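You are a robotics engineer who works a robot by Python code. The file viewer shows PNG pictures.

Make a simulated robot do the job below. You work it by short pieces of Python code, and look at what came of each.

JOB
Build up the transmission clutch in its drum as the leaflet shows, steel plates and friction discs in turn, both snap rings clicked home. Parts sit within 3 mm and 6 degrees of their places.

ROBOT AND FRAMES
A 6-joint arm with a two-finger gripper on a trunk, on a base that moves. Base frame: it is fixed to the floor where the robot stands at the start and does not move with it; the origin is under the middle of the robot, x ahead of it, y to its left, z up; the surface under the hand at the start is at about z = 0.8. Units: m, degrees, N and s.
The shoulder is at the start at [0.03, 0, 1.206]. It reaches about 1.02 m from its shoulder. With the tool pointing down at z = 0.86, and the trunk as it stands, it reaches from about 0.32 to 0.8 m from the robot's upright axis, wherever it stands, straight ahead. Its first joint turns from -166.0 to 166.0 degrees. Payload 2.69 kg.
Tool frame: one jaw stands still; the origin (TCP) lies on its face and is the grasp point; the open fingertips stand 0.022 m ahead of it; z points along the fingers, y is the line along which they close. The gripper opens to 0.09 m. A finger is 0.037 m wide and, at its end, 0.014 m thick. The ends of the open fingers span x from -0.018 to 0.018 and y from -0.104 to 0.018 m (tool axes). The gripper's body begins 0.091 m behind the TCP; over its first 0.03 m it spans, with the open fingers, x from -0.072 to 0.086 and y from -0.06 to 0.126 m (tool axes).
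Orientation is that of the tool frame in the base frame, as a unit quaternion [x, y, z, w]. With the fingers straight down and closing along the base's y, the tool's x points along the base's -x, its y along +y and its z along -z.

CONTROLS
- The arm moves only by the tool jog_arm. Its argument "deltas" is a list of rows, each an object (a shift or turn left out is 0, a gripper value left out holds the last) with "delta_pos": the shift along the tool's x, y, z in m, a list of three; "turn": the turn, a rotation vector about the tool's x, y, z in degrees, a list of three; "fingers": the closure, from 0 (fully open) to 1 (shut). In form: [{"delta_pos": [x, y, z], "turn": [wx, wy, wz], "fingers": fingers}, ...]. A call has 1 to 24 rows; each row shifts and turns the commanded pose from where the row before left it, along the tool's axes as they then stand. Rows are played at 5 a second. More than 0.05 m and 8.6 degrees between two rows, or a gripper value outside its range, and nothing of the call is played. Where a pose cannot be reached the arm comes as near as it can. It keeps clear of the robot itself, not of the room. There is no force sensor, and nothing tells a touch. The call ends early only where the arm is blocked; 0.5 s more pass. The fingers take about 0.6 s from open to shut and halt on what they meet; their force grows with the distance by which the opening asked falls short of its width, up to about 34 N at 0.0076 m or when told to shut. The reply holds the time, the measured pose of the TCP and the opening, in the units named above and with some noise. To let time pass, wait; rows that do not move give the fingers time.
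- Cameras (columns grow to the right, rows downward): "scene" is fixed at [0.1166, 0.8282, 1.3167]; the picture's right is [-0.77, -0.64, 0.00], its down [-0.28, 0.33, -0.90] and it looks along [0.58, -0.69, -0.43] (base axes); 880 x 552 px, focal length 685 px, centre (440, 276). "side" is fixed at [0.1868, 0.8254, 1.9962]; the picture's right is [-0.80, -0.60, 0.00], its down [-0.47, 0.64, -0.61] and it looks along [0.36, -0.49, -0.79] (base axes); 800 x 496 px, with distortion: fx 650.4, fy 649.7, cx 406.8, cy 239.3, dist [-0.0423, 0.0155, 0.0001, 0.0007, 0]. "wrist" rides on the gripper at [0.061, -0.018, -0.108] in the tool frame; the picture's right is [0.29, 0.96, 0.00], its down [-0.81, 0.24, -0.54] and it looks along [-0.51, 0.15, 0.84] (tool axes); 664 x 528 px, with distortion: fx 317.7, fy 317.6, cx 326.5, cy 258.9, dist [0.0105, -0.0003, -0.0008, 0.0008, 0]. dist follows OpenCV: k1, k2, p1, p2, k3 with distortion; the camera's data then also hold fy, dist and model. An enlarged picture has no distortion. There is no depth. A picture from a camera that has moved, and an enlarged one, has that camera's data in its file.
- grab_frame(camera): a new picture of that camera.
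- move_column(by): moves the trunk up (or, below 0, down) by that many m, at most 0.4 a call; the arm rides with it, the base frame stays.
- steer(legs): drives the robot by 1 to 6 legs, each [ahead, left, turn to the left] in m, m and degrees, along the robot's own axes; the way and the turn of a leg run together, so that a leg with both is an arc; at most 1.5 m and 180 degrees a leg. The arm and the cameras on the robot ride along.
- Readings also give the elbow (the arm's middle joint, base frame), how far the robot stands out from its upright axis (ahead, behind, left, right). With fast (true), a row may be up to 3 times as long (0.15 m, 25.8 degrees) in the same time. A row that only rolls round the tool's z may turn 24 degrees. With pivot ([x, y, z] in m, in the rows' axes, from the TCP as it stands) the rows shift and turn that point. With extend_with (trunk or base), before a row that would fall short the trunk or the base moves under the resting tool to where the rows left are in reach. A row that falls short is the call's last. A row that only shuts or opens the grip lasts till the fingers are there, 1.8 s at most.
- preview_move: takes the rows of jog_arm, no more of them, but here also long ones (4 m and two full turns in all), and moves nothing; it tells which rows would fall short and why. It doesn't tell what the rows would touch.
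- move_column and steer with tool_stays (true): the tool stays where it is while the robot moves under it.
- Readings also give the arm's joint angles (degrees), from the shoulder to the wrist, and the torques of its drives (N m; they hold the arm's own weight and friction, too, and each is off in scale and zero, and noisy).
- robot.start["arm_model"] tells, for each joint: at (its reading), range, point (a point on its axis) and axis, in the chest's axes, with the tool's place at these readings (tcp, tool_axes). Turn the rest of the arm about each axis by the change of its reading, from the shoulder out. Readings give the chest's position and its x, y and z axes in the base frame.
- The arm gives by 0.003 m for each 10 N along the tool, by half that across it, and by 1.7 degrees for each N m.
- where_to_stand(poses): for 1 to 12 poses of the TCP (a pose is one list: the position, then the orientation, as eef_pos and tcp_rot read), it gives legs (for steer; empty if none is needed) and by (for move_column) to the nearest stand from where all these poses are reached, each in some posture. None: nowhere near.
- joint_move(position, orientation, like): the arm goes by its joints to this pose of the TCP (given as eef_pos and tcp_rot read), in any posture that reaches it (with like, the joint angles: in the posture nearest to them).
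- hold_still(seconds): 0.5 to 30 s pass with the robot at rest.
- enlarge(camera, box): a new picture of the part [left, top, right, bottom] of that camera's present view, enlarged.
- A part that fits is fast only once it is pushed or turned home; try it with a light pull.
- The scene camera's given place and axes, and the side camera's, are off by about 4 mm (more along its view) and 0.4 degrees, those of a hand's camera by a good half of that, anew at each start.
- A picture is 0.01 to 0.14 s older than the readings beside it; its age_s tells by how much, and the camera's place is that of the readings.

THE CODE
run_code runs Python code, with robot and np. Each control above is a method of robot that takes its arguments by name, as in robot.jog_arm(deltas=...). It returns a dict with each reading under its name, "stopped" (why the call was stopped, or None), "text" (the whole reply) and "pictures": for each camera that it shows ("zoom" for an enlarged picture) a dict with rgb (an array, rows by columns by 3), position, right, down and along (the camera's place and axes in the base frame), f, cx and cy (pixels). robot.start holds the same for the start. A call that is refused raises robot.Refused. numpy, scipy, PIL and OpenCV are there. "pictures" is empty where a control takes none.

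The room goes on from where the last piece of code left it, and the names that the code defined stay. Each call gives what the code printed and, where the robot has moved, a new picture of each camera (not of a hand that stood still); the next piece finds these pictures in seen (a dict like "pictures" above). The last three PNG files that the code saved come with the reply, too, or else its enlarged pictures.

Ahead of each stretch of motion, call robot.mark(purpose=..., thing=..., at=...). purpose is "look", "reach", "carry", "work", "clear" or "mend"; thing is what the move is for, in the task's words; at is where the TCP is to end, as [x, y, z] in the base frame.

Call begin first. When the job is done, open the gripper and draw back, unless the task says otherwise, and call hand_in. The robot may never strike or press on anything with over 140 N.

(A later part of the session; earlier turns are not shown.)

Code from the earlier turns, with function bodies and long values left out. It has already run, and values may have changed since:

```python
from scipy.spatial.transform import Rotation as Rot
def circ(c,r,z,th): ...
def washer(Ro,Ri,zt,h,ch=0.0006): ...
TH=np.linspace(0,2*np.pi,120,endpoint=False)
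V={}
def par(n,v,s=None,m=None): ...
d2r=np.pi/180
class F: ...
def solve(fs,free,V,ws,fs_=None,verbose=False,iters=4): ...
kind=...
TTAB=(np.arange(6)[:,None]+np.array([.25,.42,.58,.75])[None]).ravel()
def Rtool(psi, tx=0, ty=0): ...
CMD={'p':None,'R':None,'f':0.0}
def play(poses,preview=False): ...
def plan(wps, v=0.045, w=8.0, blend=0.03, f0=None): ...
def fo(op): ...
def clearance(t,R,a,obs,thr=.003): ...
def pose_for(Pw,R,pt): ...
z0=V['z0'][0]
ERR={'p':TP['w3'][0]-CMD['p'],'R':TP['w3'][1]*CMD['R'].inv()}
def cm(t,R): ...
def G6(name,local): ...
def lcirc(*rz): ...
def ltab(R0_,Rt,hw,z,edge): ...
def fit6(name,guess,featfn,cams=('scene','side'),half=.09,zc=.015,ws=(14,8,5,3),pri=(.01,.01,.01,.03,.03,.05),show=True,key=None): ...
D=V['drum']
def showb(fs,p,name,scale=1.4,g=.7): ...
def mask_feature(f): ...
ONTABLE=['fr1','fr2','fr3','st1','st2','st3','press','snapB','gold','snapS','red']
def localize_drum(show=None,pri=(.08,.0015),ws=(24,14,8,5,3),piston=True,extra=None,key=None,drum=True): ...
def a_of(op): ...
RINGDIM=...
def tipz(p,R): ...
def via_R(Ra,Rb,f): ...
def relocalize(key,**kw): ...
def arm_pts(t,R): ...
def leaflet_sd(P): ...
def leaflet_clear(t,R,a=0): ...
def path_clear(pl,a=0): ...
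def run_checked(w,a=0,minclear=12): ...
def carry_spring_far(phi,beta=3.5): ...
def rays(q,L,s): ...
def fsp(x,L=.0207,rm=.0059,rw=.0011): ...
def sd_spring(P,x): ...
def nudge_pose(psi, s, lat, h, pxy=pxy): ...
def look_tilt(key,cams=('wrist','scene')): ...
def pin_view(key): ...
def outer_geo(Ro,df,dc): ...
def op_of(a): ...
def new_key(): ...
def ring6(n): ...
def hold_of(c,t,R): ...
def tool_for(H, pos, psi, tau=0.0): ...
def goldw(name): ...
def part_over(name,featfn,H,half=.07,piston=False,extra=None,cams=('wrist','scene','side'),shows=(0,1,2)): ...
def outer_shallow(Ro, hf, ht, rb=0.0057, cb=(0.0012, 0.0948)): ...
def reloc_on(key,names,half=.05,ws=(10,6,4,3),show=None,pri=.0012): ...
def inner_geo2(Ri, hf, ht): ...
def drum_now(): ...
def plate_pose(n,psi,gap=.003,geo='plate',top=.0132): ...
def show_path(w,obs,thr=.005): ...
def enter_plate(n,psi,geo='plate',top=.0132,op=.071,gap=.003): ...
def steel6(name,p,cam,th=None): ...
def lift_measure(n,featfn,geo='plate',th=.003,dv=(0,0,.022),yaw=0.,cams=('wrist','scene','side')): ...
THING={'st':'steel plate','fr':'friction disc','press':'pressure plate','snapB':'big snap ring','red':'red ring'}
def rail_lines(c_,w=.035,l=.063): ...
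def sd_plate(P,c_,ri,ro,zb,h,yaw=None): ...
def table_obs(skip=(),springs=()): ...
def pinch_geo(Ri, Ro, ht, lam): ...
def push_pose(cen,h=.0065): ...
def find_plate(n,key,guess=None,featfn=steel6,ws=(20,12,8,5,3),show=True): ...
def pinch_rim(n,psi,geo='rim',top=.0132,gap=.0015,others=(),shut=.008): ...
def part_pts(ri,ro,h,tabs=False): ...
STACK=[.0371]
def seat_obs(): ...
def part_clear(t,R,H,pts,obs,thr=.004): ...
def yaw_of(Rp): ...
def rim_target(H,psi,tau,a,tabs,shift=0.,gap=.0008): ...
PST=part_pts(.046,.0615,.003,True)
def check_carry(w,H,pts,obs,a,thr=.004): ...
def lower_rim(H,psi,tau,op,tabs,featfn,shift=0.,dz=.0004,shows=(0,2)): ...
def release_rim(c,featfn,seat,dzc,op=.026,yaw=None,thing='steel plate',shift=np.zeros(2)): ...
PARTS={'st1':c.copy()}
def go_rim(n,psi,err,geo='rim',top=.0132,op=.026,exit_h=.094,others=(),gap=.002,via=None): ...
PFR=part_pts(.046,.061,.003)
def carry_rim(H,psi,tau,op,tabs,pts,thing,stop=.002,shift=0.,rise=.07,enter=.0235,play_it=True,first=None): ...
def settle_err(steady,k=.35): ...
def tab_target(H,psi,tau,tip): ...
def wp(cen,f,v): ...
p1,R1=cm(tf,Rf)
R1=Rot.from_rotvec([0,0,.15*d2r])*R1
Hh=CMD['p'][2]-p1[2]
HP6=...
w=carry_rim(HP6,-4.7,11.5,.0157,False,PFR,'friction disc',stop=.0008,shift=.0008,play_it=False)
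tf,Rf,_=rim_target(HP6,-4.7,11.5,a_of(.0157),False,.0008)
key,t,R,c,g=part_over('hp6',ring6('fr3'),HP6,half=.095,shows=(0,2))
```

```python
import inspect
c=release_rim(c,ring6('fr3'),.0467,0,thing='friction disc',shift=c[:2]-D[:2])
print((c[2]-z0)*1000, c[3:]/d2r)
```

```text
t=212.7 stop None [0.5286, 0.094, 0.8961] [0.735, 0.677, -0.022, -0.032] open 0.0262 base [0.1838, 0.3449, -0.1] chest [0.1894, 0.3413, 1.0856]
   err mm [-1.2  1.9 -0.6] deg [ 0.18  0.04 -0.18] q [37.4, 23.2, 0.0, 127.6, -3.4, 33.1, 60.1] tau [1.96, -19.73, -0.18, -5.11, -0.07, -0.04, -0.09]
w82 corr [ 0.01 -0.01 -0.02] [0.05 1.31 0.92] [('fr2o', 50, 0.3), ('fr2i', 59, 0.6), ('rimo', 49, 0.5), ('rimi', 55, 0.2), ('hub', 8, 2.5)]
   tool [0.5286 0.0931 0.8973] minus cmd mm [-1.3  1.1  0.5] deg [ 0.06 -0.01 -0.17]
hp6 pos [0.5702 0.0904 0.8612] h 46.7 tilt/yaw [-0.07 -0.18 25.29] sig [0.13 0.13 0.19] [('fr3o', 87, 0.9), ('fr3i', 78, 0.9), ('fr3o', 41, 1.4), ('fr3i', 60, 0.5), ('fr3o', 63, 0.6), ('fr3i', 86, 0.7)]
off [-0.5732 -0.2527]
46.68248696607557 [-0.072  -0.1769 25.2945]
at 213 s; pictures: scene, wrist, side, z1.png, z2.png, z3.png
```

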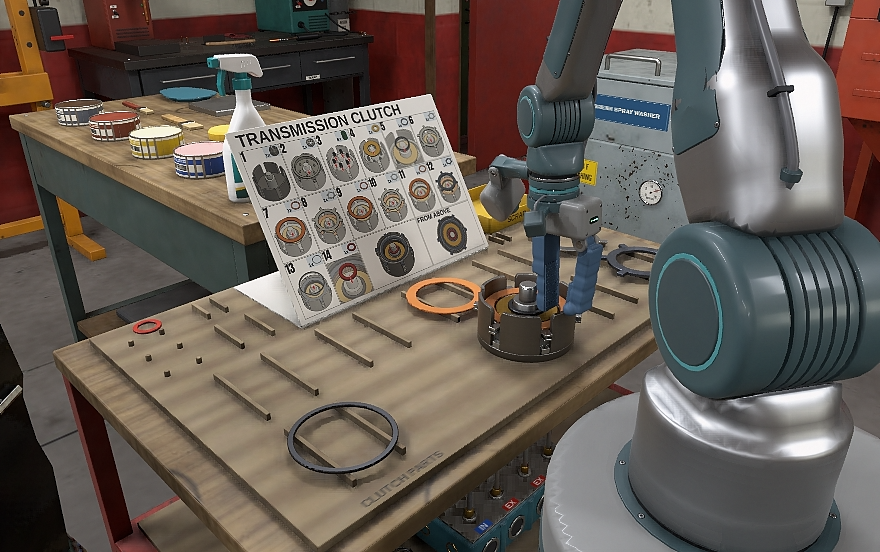

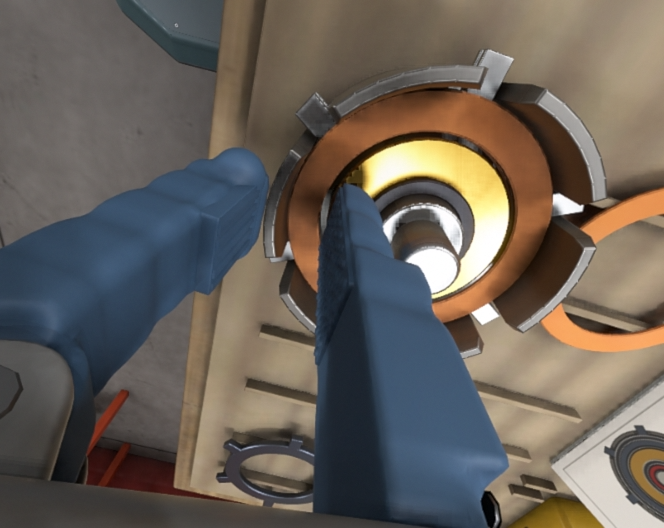

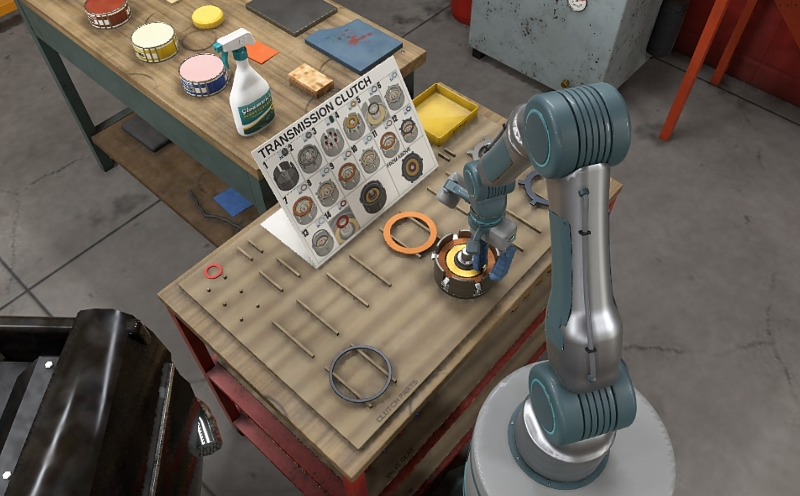

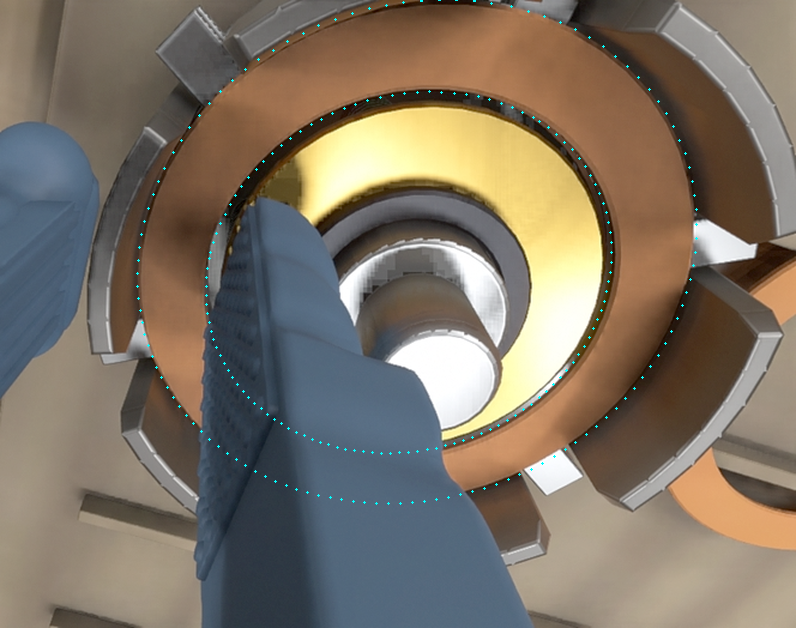

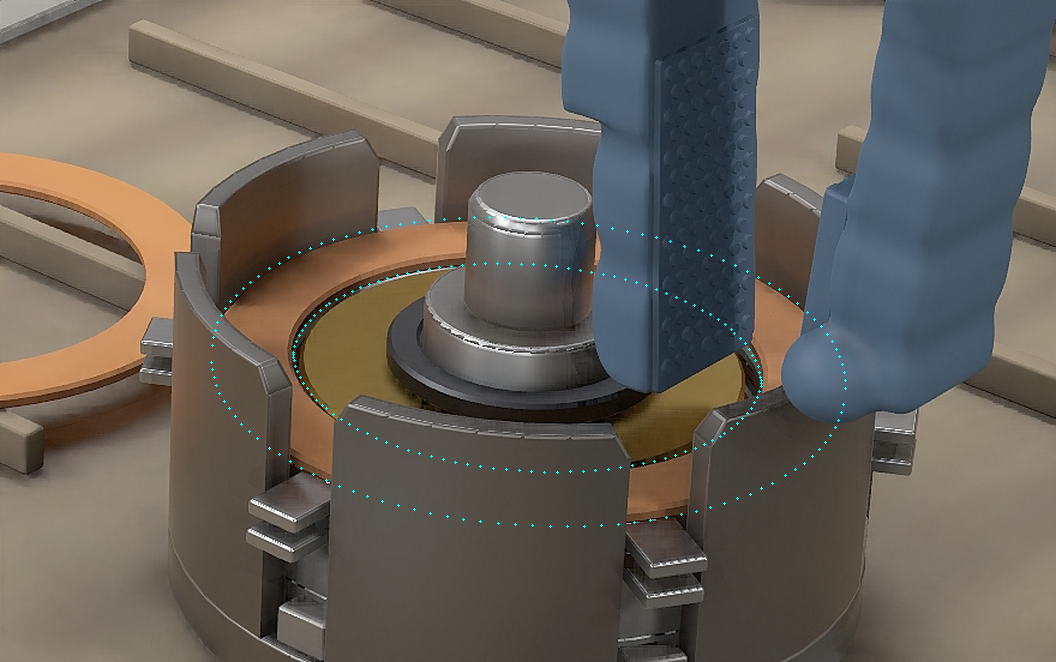

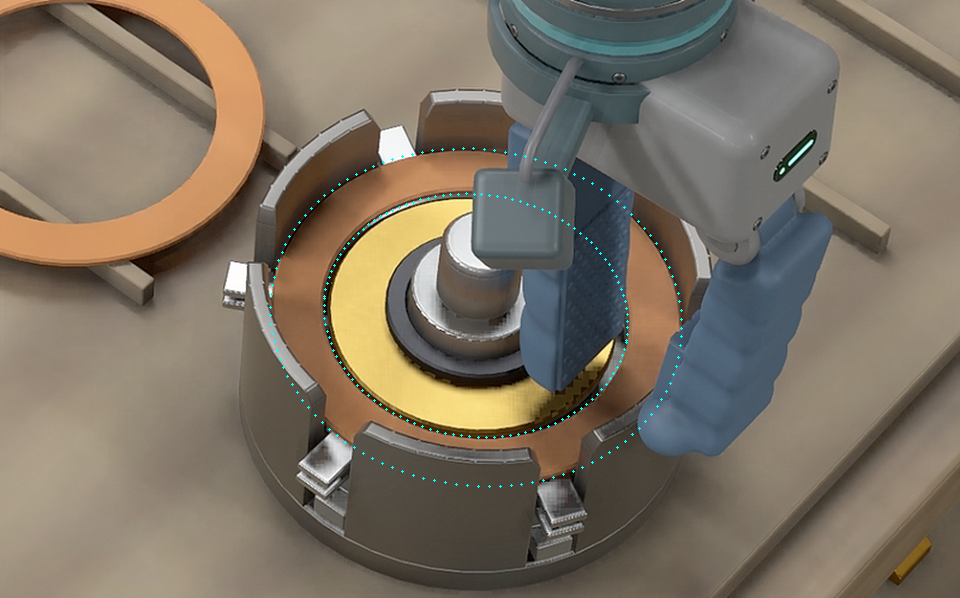

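```python
STACK.append(.0502); PARTS['fr3']=c.copy()
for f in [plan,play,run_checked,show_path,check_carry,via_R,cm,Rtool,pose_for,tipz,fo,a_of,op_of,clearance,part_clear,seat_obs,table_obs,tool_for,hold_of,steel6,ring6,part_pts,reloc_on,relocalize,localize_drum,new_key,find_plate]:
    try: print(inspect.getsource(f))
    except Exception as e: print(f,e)
print(V, ONTABLE, THING, ERR, CMD)
```

```text
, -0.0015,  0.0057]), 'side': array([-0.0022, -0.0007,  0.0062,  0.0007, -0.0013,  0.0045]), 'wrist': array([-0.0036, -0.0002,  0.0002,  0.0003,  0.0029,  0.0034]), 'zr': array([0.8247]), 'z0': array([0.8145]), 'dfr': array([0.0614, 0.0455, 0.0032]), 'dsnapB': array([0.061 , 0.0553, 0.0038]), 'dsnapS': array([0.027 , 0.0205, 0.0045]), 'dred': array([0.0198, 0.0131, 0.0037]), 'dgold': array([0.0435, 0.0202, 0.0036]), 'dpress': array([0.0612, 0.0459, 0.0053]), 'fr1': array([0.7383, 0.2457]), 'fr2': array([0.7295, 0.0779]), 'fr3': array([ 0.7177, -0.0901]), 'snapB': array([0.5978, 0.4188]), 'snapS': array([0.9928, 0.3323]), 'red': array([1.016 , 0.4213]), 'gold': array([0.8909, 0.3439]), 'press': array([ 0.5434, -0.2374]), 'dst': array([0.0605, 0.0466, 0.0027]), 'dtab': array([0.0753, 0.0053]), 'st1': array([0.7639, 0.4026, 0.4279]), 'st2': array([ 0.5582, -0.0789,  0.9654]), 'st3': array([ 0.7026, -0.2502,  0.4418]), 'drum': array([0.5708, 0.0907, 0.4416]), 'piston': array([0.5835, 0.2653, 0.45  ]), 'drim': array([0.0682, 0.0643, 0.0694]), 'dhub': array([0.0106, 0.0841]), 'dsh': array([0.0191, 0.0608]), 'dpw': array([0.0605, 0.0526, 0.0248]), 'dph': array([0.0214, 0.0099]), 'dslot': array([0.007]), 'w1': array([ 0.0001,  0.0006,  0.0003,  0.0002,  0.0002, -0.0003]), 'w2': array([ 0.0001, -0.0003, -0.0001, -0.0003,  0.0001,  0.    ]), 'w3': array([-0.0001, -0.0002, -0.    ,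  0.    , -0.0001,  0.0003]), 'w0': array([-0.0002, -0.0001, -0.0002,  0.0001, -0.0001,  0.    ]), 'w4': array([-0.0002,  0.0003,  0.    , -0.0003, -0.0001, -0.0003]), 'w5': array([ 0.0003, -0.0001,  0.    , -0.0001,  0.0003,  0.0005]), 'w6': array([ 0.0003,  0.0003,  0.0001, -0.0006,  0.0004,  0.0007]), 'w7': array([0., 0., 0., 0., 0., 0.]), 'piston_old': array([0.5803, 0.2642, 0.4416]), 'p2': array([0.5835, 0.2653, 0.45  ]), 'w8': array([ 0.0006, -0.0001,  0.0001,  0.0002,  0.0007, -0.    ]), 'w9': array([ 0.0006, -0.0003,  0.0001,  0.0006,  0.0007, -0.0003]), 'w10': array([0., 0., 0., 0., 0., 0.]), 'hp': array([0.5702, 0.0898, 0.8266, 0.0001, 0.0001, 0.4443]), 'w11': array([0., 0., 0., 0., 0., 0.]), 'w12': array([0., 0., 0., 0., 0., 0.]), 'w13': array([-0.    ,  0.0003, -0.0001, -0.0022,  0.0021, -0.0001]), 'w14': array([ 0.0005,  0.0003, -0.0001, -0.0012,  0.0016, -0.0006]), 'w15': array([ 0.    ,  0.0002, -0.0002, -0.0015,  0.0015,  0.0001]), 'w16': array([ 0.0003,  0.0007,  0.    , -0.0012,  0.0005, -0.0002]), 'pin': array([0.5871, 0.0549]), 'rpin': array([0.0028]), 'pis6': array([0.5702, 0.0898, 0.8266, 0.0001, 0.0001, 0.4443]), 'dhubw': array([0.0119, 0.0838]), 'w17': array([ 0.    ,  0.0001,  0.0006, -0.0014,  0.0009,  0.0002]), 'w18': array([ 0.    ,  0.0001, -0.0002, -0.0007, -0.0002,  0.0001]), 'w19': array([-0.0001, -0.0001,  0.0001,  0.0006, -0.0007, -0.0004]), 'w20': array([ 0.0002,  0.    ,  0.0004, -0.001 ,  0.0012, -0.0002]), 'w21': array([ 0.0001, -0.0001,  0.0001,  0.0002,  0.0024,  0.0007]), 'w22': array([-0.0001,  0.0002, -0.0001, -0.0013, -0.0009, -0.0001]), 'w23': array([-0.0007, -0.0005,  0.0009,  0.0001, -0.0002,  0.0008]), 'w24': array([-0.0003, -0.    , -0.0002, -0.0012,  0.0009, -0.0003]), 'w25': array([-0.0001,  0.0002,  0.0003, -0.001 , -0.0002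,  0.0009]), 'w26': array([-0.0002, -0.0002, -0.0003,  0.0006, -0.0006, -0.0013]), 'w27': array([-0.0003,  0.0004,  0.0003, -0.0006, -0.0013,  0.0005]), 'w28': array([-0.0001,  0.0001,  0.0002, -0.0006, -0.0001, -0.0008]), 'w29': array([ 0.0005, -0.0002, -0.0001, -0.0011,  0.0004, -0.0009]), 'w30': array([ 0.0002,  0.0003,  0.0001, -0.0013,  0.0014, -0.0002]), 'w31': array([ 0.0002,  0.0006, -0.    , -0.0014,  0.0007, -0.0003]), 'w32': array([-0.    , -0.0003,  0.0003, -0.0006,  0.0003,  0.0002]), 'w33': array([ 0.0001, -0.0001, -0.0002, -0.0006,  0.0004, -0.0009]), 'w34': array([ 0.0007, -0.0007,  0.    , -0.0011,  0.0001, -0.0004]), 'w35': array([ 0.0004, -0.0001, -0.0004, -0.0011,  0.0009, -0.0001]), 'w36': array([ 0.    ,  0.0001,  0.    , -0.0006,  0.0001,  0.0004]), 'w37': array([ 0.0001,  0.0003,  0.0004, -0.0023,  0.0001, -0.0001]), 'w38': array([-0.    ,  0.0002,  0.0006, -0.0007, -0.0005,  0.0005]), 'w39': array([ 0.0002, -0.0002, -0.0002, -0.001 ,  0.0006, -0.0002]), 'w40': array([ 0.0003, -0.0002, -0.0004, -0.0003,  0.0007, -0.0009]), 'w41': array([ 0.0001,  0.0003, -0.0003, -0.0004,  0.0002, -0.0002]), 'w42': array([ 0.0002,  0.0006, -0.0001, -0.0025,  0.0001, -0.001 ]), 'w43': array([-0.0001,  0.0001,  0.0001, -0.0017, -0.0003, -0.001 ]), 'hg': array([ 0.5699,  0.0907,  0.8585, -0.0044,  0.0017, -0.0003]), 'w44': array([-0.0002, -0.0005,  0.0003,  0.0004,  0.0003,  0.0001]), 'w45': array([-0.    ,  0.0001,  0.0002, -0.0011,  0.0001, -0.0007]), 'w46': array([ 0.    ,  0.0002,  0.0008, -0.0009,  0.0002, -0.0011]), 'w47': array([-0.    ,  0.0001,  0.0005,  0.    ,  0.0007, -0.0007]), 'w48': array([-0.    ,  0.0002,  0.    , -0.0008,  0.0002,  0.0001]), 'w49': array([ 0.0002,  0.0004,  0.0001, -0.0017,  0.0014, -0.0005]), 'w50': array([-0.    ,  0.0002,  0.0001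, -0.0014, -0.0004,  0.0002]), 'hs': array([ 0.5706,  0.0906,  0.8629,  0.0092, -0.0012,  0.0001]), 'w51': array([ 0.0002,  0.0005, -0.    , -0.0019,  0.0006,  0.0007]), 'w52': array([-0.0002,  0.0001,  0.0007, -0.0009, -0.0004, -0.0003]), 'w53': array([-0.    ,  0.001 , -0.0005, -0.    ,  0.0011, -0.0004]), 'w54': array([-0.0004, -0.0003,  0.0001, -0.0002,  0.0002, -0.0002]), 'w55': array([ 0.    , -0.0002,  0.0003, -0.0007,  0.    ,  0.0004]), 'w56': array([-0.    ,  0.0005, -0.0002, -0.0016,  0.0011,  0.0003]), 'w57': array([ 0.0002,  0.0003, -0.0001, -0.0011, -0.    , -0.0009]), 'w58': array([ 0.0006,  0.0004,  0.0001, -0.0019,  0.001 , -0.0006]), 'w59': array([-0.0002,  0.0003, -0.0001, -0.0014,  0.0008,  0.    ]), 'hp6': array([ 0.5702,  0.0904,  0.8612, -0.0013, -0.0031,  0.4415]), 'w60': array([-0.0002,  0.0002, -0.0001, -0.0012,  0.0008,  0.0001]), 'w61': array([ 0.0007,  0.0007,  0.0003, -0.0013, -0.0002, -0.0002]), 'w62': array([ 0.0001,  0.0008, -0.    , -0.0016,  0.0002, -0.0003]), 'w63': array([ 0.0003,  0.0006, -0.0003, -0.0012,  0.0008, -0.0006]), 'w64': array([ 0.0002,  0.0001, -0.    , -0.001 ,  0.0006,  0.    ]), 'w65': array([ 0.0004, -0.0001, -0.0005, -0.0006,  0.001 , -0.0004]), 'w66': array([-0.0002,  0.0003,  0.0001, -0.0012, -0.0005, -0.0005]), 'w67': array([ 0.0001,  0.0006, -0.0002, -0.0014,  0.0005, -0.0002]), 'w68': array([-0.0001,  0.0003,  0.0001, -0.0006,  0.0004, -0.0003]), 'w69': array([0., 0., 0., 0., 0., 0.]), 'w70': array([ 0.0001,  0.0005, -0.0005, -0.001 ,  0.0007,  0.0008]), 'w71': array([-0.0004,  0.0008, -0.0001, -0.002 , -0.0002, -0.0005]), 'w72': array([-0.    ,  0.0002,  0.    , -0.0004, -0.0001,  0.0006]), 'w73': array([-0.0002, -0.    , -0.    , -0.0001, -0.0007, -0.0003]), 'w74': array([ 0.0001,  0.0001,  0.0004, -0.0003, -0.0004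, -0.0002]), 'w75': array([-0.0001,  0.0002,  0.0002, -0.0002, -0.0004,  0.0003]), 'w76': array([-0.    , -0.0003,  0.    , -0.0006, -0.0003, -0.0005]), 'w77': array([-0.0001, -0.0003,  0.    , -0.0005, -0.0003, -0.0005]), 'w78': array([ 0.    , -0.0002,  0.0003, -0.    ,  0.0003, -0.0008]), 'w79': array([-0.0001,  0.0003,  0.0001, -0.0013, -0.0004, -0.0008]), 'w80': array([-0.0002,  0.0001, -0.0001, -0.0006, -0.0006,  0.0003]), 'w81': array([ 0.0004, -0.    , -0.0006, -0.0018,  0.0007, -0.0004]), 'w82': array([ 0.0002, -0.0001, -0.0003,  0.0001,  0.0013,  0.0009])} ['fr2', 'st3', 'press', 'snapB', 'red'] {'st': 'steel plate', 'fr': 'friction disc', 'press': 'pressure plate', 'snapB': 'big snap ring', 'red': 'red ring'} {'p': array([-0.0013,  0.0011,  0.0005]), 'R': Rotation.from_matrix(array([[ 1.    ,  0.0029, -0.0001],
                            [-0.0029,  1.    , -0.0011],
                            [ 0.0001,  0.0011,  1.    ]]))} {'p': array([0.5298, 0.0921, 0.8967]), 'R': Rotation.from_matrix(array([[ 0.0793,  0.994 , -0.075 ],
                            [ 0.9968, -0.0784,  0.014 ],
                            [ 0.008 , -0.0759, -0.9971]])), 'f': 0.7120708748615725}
at 213 s; pictures: none, as the robot has not moved
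```

```python
def dry_rim(n,psi,err,geo='rim',top=.0132,op=.026,exit_h=.094,gap=.002,via=None):
    Ra=CMD['R']; p0=CMD['p'].copy(); tg,Rg=plate_pose(n,psi,-gap,geo,top); e0=dict(ERR); ERR['p']=np.array(err); ERR['R']=Rot.from_rotvec(np.array([-.3,.1,-.15])*d2r); ph,Rh=cm(tg+[0,0,.019],Rg)
    dv=(ph-p0)*[1,1,0]; L=np.linalg.norm(dv); dv/=L; up=exit_h-tipz(p0,Ra); f1=via if via is not None else .6
    w=[(p0+[0,0,up],Ra,None,.028),(p0+dv*L*f1+[0,0,up-.004],via_R(Ra,Rh,.8),fo(op) if abs(fo(op)-CMD['f'])>.01 else None),(ph+[0,0,.014],Rh,None,.04),(ph,Rh,None,.015)]
    show_path(w,{**seat_obs(),**table_obs()},.005); pl=plan(w); print(path_clear(pl,-7)); play(pl,True); ERR.update(e0)
    print('at grip',clearance(tg,Rg,a_of(op),table_obs(),.005),tg)
dry_rim('st3',-4.7,(-.0015,.002,0),via=.5)
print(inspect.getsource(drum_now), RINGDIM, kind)
```

```text
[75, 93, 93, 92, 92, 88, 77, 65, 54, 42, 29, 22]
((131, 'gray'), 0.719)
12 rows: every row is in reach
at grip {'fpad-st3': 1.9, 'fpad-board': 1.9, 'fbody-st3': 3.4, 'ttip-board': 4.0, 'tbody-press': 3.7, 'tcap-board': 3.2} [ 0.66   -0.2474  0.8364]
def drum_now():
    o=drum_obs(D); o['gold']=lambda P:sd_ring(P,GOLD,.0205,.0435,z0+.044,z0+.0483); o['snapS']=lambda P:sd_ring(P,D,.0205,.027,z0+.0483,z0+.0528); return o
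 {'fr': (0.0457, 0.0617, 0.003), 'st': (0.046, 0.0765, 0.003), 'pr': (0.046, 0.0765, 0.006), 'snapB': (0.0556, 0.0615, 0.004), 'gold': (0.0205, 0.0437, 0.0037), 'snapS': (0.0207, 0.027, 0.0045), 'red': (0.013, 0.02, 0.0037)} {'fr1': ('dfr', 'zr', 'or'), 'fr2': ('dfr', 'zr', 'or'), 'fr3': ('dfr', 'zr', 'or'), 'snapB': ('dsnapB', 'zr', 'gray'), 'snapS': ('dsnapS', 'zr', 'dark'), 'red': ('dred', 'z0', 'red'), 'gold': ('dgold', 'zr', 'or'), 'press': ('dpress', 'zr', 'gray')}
at 213 s; pictures: scene, wrist, side
```

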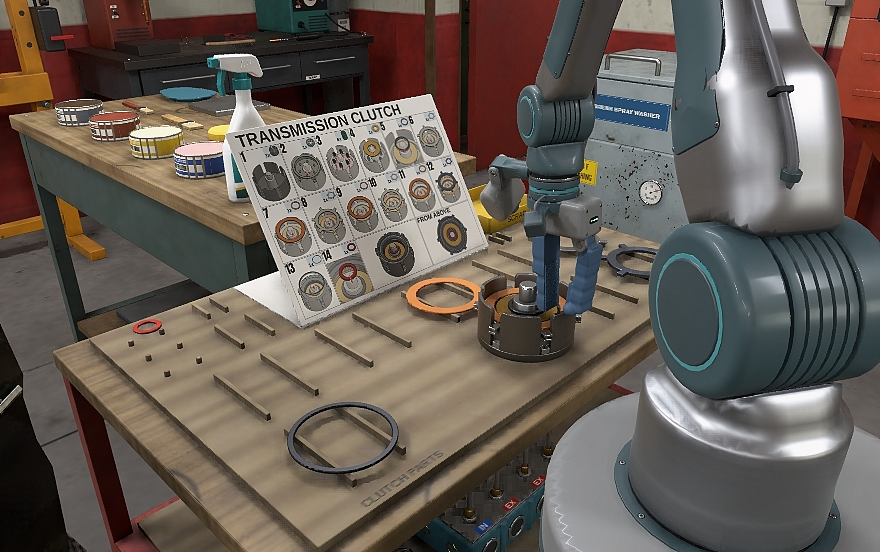

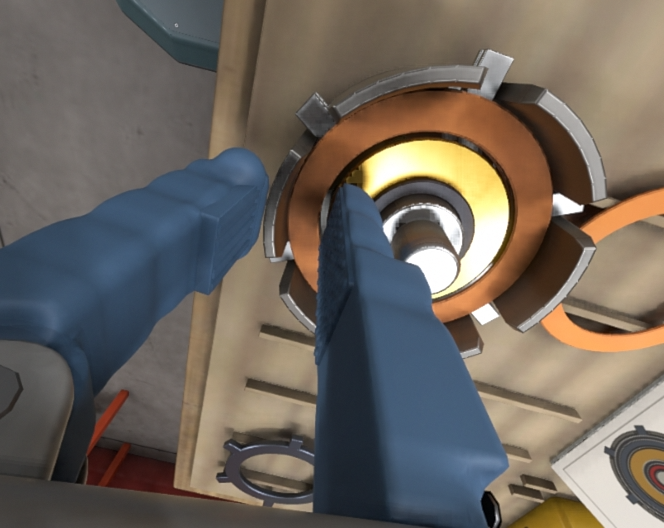

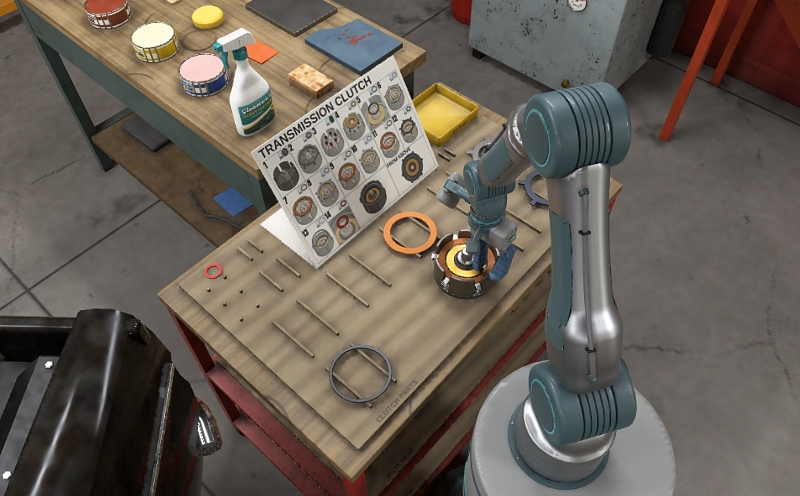

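```python
key=go_rim('st3',-4.7,(-.0015,.002,0),others=('press',),via=.5)
c=find_plate('st3',key)
print(V['st3'],c)
```

```text
[75, 93, 93, 92, 92, 88, 77, 65, 54, 42, 29, 22]
leaflet ((131, 'gray'), 0.719)
12 rows: every row is in reach
t=215.5 stop None [0.6589, -0.2507, 0.8539] [0.735, 0.675, 0.042, 0.043] open 0.0262 base [0.1838, 0.3449, -0.1] chest [0.1886, 0.3386, 1.0853]
   err mm [-2.6 -1.3 -1.5] deg [-0.08  0.19 -0.31] q [55.0, 60.8, 0.0, 59.5, 6.7, 55.4, 36.1] tau [1.51, -35.45, -0.01, -9.02, 0.17, -0.19, -0.11]
w83 corr [-0.85 -0.89 -0.59] [('st3o', 71, 0.2), ('st3i', 83, 0.3), ('st3t0', 18, 0.4), ('st3t1', 12, 0.2), ('st3t2', 17, 0.3), ('presso', 12, 2.2), ('pressi', 27, 0.6)]
minus cmd [-3.1163  0.6097  0.3336]
part vs hover pose [ 1.5 -0.6  0.5]
hp6 pos [ 0.7026 -0.2502  0.8247] h 10.2 tilt/yaw [-0.01 -0.03 25.36] sig [0.11 0.09 0.14] [('o', 70, 0.2), ('i', 85, 0.2), ('t0', 19, 0.3), ('t1', 12, 0.1), ('t2', 17, 0.4), ('o', 37, 3.0), ('i', 51, 0.6), ('t0', 8, 0.8), ('t1', 11, 1.8), ('t2', 13, 1.1), ('o', 72, 0.6), ('i', 94, 0.2), ('t0', 12, 0.3), ('t1', 12, 1.6), ('t2', 16, 0.4)]
[ 0.7026 -0.2502  0.4418] [ 0.7026 -0.2502  0.8247 -0.0001 -0.0004  0.4426]
at 215 s; pictures: scene, wrist, side, z1.png, z2.png
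```

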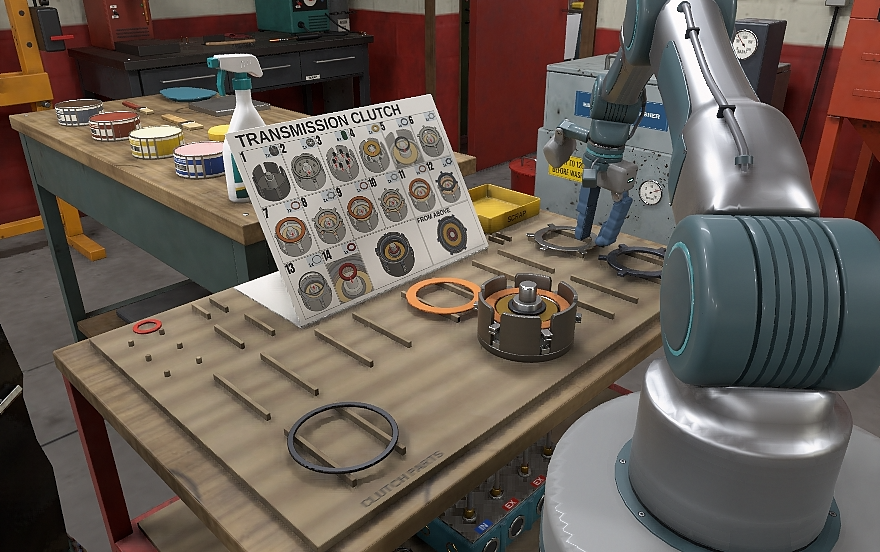

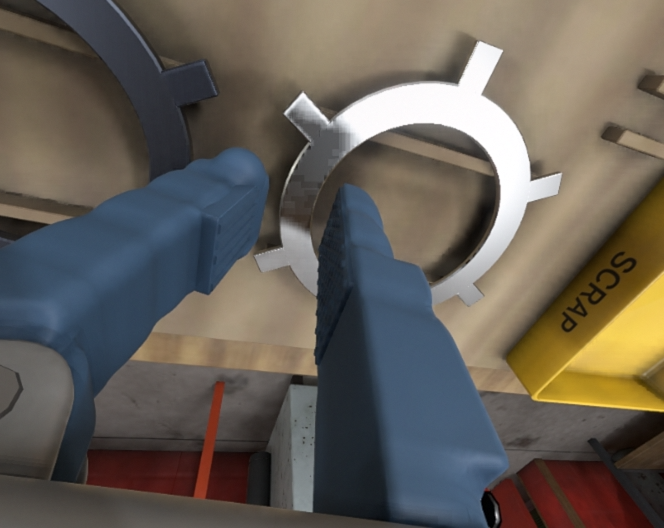

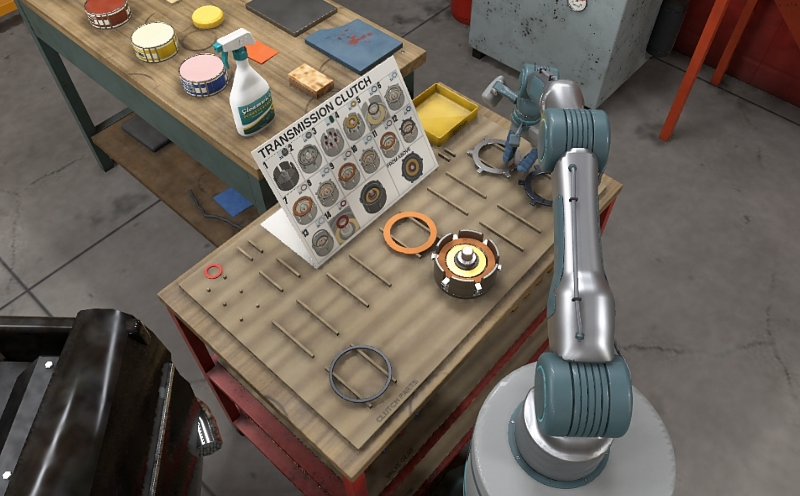

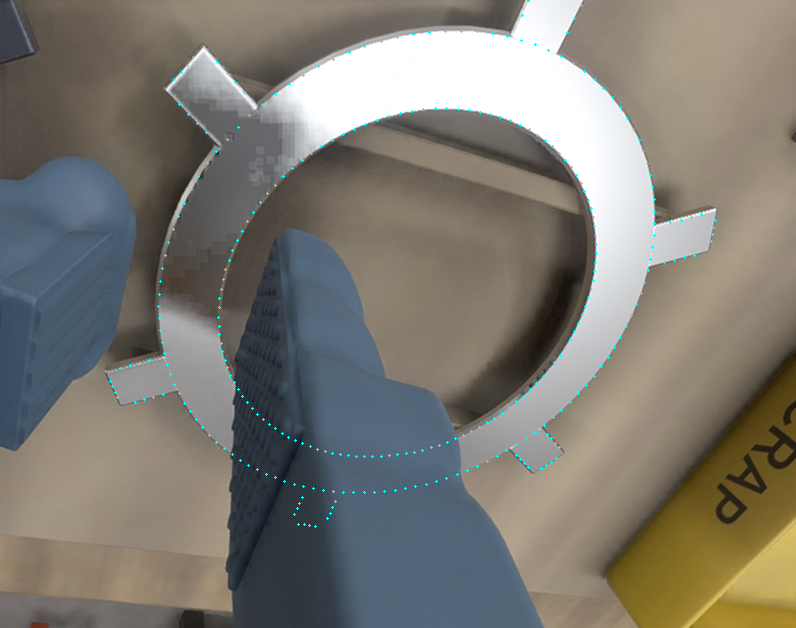

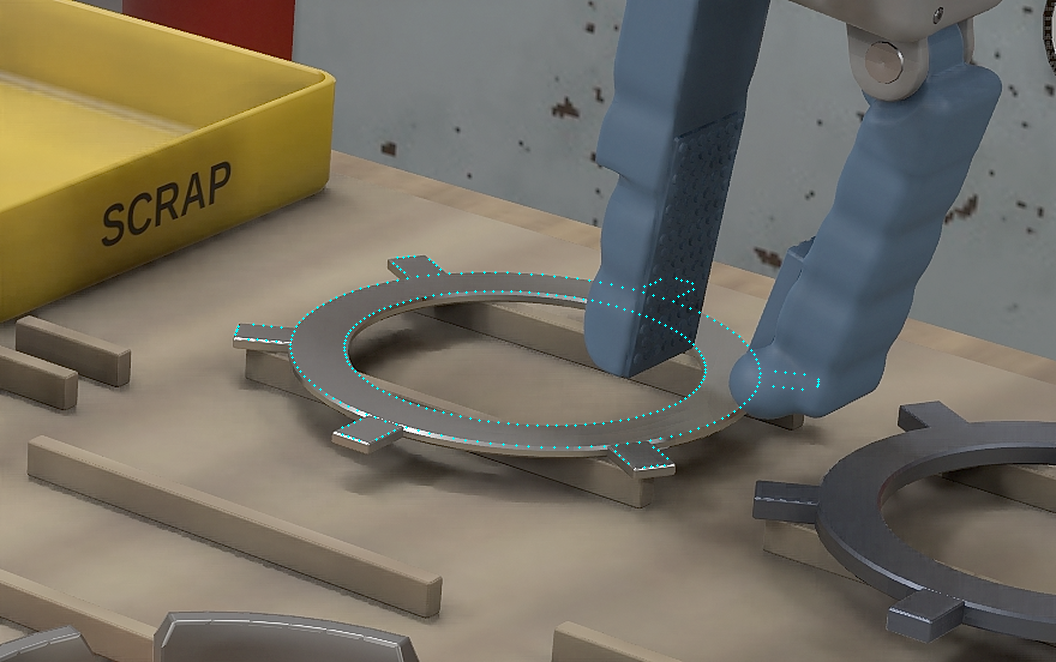

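```python
def dark6(th=.0058,Ro=.0605,Ri=.0466,k='lum'):
    def fn(name,p,cam):
        Rt,hw=V['dtab']
        fs=[F(p,cam,G6(name,lambda V,t,o=o:np.stack([circ((0,0),r_,z_,t) for r_,z_ in washer(V['dpress'][0],V['dpress'][1],V['dpress'][2],V['dpress'][2])[o]])),TH,k,-1 if o else 1,mincon=8,tag='oi'[o]) for o in (0,1)]
        fs+=[F(p,cam,G6(name,ltab(V['dpress'][0],Rt,hw,V['dpress'][2],e)),TTAB,'lum',1,mincon=10,tag='t%d'%e) for e in range(3)]
        return [mask_feature(f) for f in fs]
    return fn
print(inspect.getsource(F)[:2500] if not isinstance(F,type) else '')
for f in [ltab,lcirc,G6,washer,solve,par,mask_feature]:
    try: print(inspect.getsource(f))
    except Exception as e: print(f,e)
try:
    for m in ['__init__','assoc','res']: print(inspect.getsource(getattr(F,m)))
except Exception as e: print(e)
```

```text
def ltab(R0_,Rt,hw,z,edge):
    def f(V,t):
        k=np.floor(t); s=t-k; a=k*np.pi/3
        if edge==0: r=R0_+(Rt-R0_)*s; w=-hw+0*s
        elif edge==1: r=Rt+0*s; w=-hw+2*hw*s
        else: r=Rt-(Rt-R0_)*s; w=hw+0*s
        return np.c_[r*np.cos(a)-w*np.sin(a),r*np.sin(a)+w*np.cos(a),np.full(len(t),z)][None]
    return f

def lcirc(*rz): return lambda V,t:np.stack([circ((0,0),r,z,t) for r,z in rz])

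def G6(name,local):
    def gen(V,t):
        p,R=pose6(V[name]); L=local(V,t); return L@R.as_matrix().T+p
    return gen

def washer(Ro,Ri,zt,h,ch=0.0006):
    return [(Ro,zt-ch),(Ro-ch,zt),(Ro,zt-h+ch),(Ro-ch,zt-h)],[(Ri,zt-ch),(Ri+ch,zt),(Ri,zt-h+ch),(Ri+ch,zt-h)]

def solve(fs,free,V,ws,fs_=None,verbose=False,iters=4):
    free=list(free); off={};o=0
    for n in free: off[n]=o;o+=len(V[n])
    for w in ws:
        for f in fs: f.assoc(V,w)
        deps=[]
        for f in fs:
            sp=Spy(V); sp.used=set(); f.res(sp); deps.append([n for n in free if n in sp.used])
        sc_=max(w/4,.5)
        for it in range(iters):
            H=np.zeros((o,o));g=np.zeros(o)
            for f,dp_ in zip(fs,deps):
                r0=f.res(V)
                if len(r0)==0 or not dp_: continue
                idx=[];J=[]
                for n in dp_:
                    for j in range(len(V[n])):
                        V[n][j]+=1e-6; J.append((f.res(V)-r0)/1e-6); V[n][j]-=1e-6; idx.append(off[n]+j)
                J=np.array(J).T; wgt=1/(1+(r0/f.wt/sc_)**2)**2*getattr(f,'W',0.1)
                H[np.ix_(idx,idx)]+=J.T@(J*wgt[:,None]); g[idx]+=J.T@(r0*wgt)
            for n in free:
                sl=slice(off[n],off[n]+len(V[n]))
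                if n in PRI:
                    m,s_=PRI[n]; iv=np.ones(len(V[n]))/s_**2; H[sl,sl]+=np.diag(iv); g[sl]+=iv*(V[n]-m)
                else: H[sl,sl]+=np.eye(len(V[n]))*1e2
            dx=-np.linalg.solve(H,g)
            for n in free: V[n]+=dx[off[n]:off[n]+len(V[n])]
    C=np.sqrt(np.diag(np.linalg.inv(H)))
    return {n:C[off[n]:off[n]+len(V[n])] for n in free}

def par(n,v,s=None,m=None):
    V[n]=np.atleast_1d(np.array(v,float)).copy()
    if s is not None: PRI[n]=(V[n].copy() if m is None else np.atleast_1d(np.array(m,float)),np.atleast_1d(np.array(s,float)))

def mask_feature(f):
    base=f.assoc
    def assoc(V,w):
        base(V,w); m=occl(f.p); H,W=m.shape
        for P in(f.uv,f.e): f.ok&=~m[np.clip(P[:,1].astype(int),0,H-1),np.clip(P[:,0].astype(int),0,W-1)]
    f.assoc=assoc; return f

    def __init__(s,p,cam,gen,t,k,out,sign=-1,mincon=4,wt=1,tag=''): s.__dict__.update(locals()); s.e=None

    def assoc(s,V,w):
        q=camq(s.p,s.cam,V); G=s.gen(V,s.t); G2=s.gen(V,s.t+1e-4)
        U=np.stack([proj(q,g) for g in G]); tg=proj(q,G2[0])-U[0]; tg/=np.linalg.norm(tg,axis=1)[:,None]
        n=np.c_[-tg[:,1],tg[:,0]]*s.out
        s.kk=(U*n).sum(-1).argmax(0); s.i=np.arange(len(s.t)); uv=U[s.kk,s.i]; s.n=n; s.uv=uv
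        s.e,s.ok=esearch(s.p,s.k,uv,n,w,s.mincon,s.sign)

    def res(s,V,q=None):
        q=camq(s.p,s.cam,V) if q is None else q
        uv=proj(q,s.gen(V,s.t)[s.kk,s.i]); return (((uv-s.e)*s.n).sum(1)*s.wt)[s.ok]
at 215 s; pictures: none, as the robot has not moved
```

```python
par('dp2',[.061,.046,.0058,.0755,.0055],[.001,.001,.001,.001,.001])
def ltab2(edge):
    def f(V,t):
        Ro,Ri,h,Rt,hw=V['dp2']; k=np.floor(t); s=t-k; a=k*np.pi/3; out=[]
        for z,ch in((h-.0005,0),(h,.0005),(.0005,0),(0,.0005)):
            if edge==0: r=Ro+(Rt-Ro)*s; w=-(hw-ch)+0*s
            elif edge==1: r=Rt-ch+0*s; w=-hw+2*hw*s
            else: r=Rt-(Rt-Ro)*s; w=hw-ch+0*s
            out.append(np.c_[r*np.cos(a)-w*np.sin(a),r*np.sin(a)+w*np.cos(a),np.full(len(t),z)])
        return np.stack(out)
    return f
def press6(name,p,cam,k='gray'):
    fs=[F(p,cam,G6(name,lambda V,t,o=o:np.stack([circ((0,0),r_,z_,t) for r_,z_ in washer(V['dp2'][0],V['dp2'][1],V['dp2'][2],V['dp2'][2])[o]])),TH,k,-1 if o else 1,tag='p'+'oi'[o]) for o in (0,1)]
    fs+=[F(p,cam,G6(name,ltab2(e)),TTAB,k,1,tag='t%d'%e) for e in range(3)]
    return [mask_feature(f) for f in fs]
for k in ('gray','dark'):
    c,fs,pics=fit6('pr6',np.r_[V['press'][:2],z0+.0102,0,0,25*d2r],lambda n,p,cam:press6(n,p,cam,k),cams=('wrist','scene','side'),half=.1,zc=0,key=key,ws=(10,6,4,3),show=False,pri=(.01,.01,.0002,.002,.002,.1))
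    solve(fs,['pr6','dp2'],V,(4,3,3)); print(k,V['pr6'],V['pr6'][5]/d2r,V['dp2'])
for i,p in enumerate(pics): showb(fs,p,'z%d.png'%(i+1),1.2)
```

```text
pr6 pos [ 0.5434 -0.237   0.8247] h 10.1 tilt/yaw [ 0.01  0.01 25.22] sig [0.16 0.24 0.14] [('po', 13, 2.3), ('pi', 28, 0.3), ('t0', 4, 0.6), ('t1', 4, 2.1), ('t2', 4, 0.2), ('po', 67, 0.6), ('pi', 87, 0.8), ('t0', 12, 0.6), ('t1', 16, 0.6), ('t2', 13, 0.1), ('po', 40, 0.6), ('pi', 60, 0.7), ('t0', 8, 0.6), ('t1', 9, 0.5), ('t2', 7, 0.5)]
gray [ 0.5433 -0.2372  0.8247 -0.0001  0.0002  0.4412] 25.27792744842676 [0.061  0.0461 0.0055 0.0755 0.0056]
pr6 pos [ 0.5436 -0.2374  0.8247] h 10.2 tilt/yaw [-0.    0.01 25.63] sig [0.2  0.3  0.15] [('po', 10, 1.1), ('pi', 6, 0.4), ('t0', 2, 1.2), ('t1', 4, 0.9), ('t2', 4, 0.1), ('po', 56, 0.6), ('pi', 68, 1.0), ('t0', 10, 1.1), ('t1', 19, 0.6), ('t2', 13, 0.4), ('po', 35, 1.1), ('pi', 52, 0.7), ('t0', 5, 1.2), ('t1', 10, 0.6), ('t2', 14, 0.5)]
dark [ 0.5433 -0.2369  0.8246  0.      0.0004  0.4401] 25.215263906272064 [0.0612 0.0459 0.0058 0.0758 0.0058]
at 215 s; pictures: z1.png, z2.png, z3.png
```

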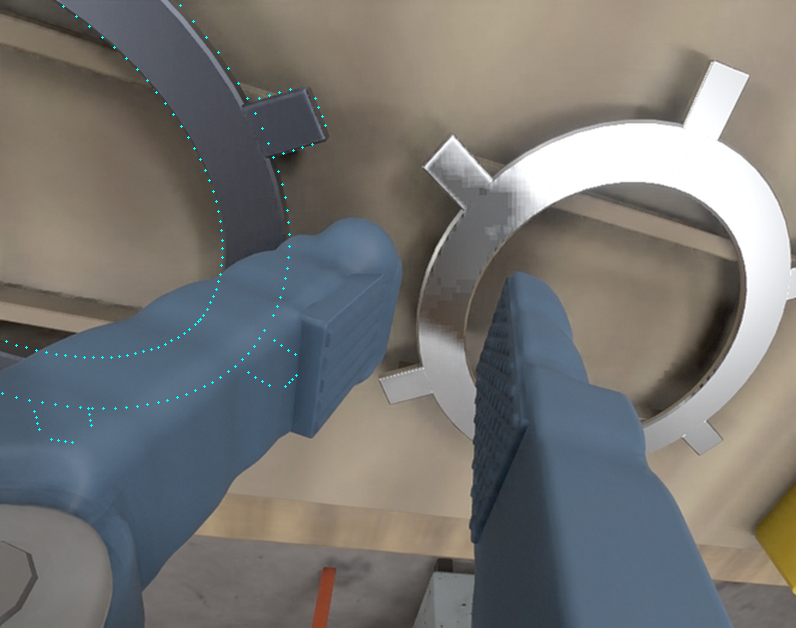

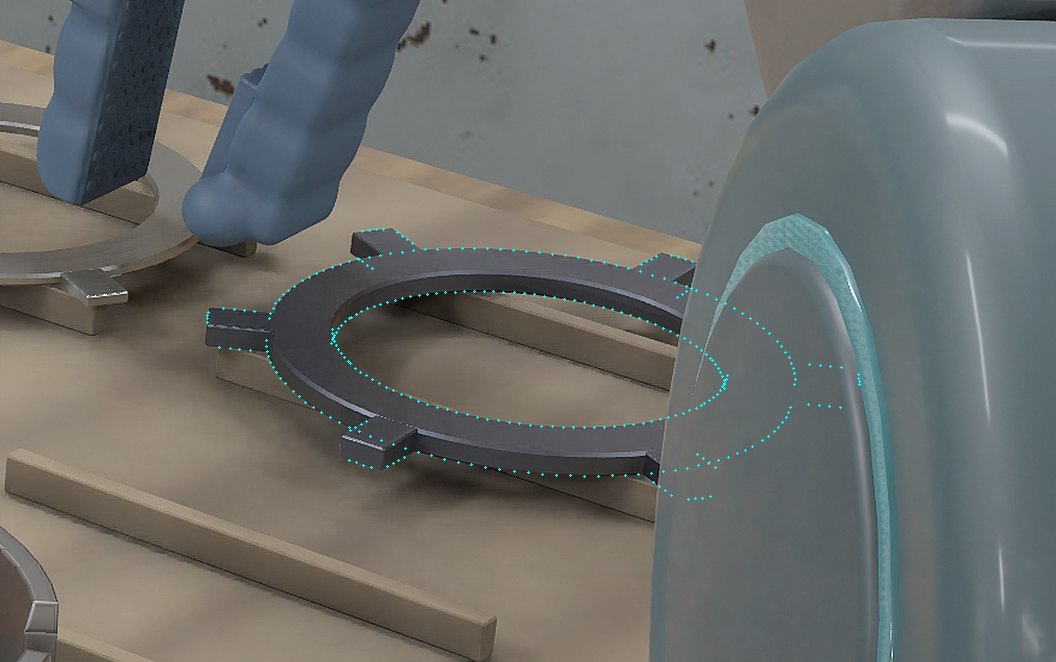

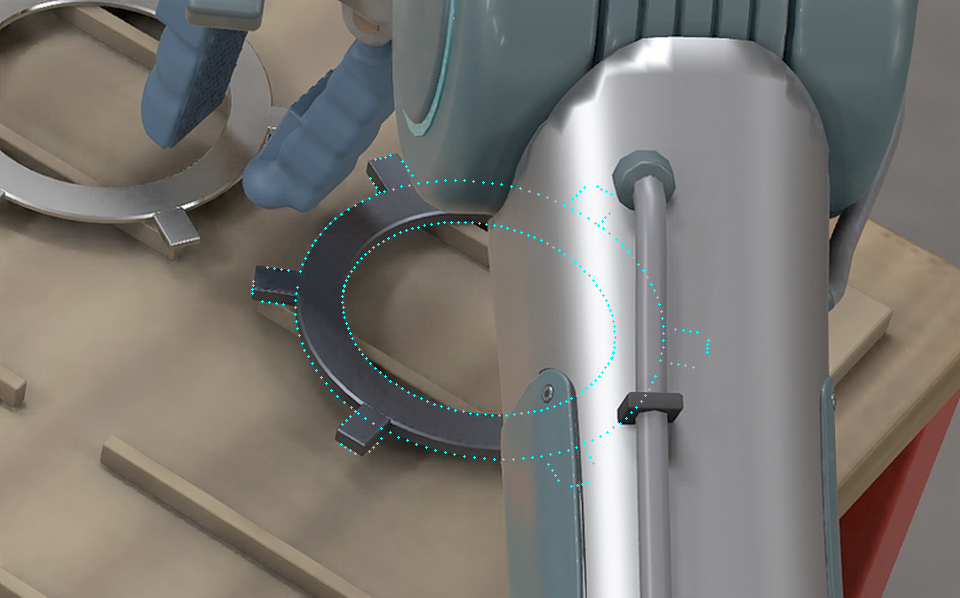

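```python
settle_err((-.0022,.002,.0003),.5)
r=pinch_rim('st3',-4.7,'rim',.0132,.0015,others=('press',))
```

```text
corr [  0.7   0.7 -19.4]
t=216.5 stop None [0.6586, -0.2482, 0.8371] [0.735, 0.675, 0.042, 0.043] open 0.0262 base [0.1838, 0.3448, -0.1] chest [0.1887, 0.3385, 1.0852]
   err mm [-3.6  0.4  1.1] deg [ 0.22  0.19 -0.36] q [54.8, 62.0, 0.0, 59.8, 6.8, 53.7, 36.1] tau [1.55, -35.3, -0.19, -8.44, 0.06, -0.27, -0.13]
w84 corr [-0.07 -0.65 -0.92] [('st3o', 63, 0.2), ('st3i', 86, 0.2), ('st3t0', 19, 0.5), ('st3t1', 12, 0.3), ('st3t2', 17, 0.3), ('pressi', 21, 0.3)]
minus cmd [-2.1927  1.6439  1.5803]
part vs grip pose mm [-0.4 -2.1  1.2]
t=217.2 stop None [0.656, -0.2485, 0.8359] [0.734, 0.676, 0.043, 0.049] open 0.0164 base [0.1838, 0.3448, -0.1] chest [0.1886, 0.3385, 1.0852]
   err mm [-4.5 -0.   0.6] deg [-0.22 -0.35 -0.22] q [55.0, 61.6, 0.0, 61.1, 7.2, 52.4, 35.5] tau [1.7, -35.26, -0.21, -8.53, 0.1, -0.22, -0.1]
at 217 s; pictures: scene, wrist, side, 848_zoom.png, 849_zoom.png
```

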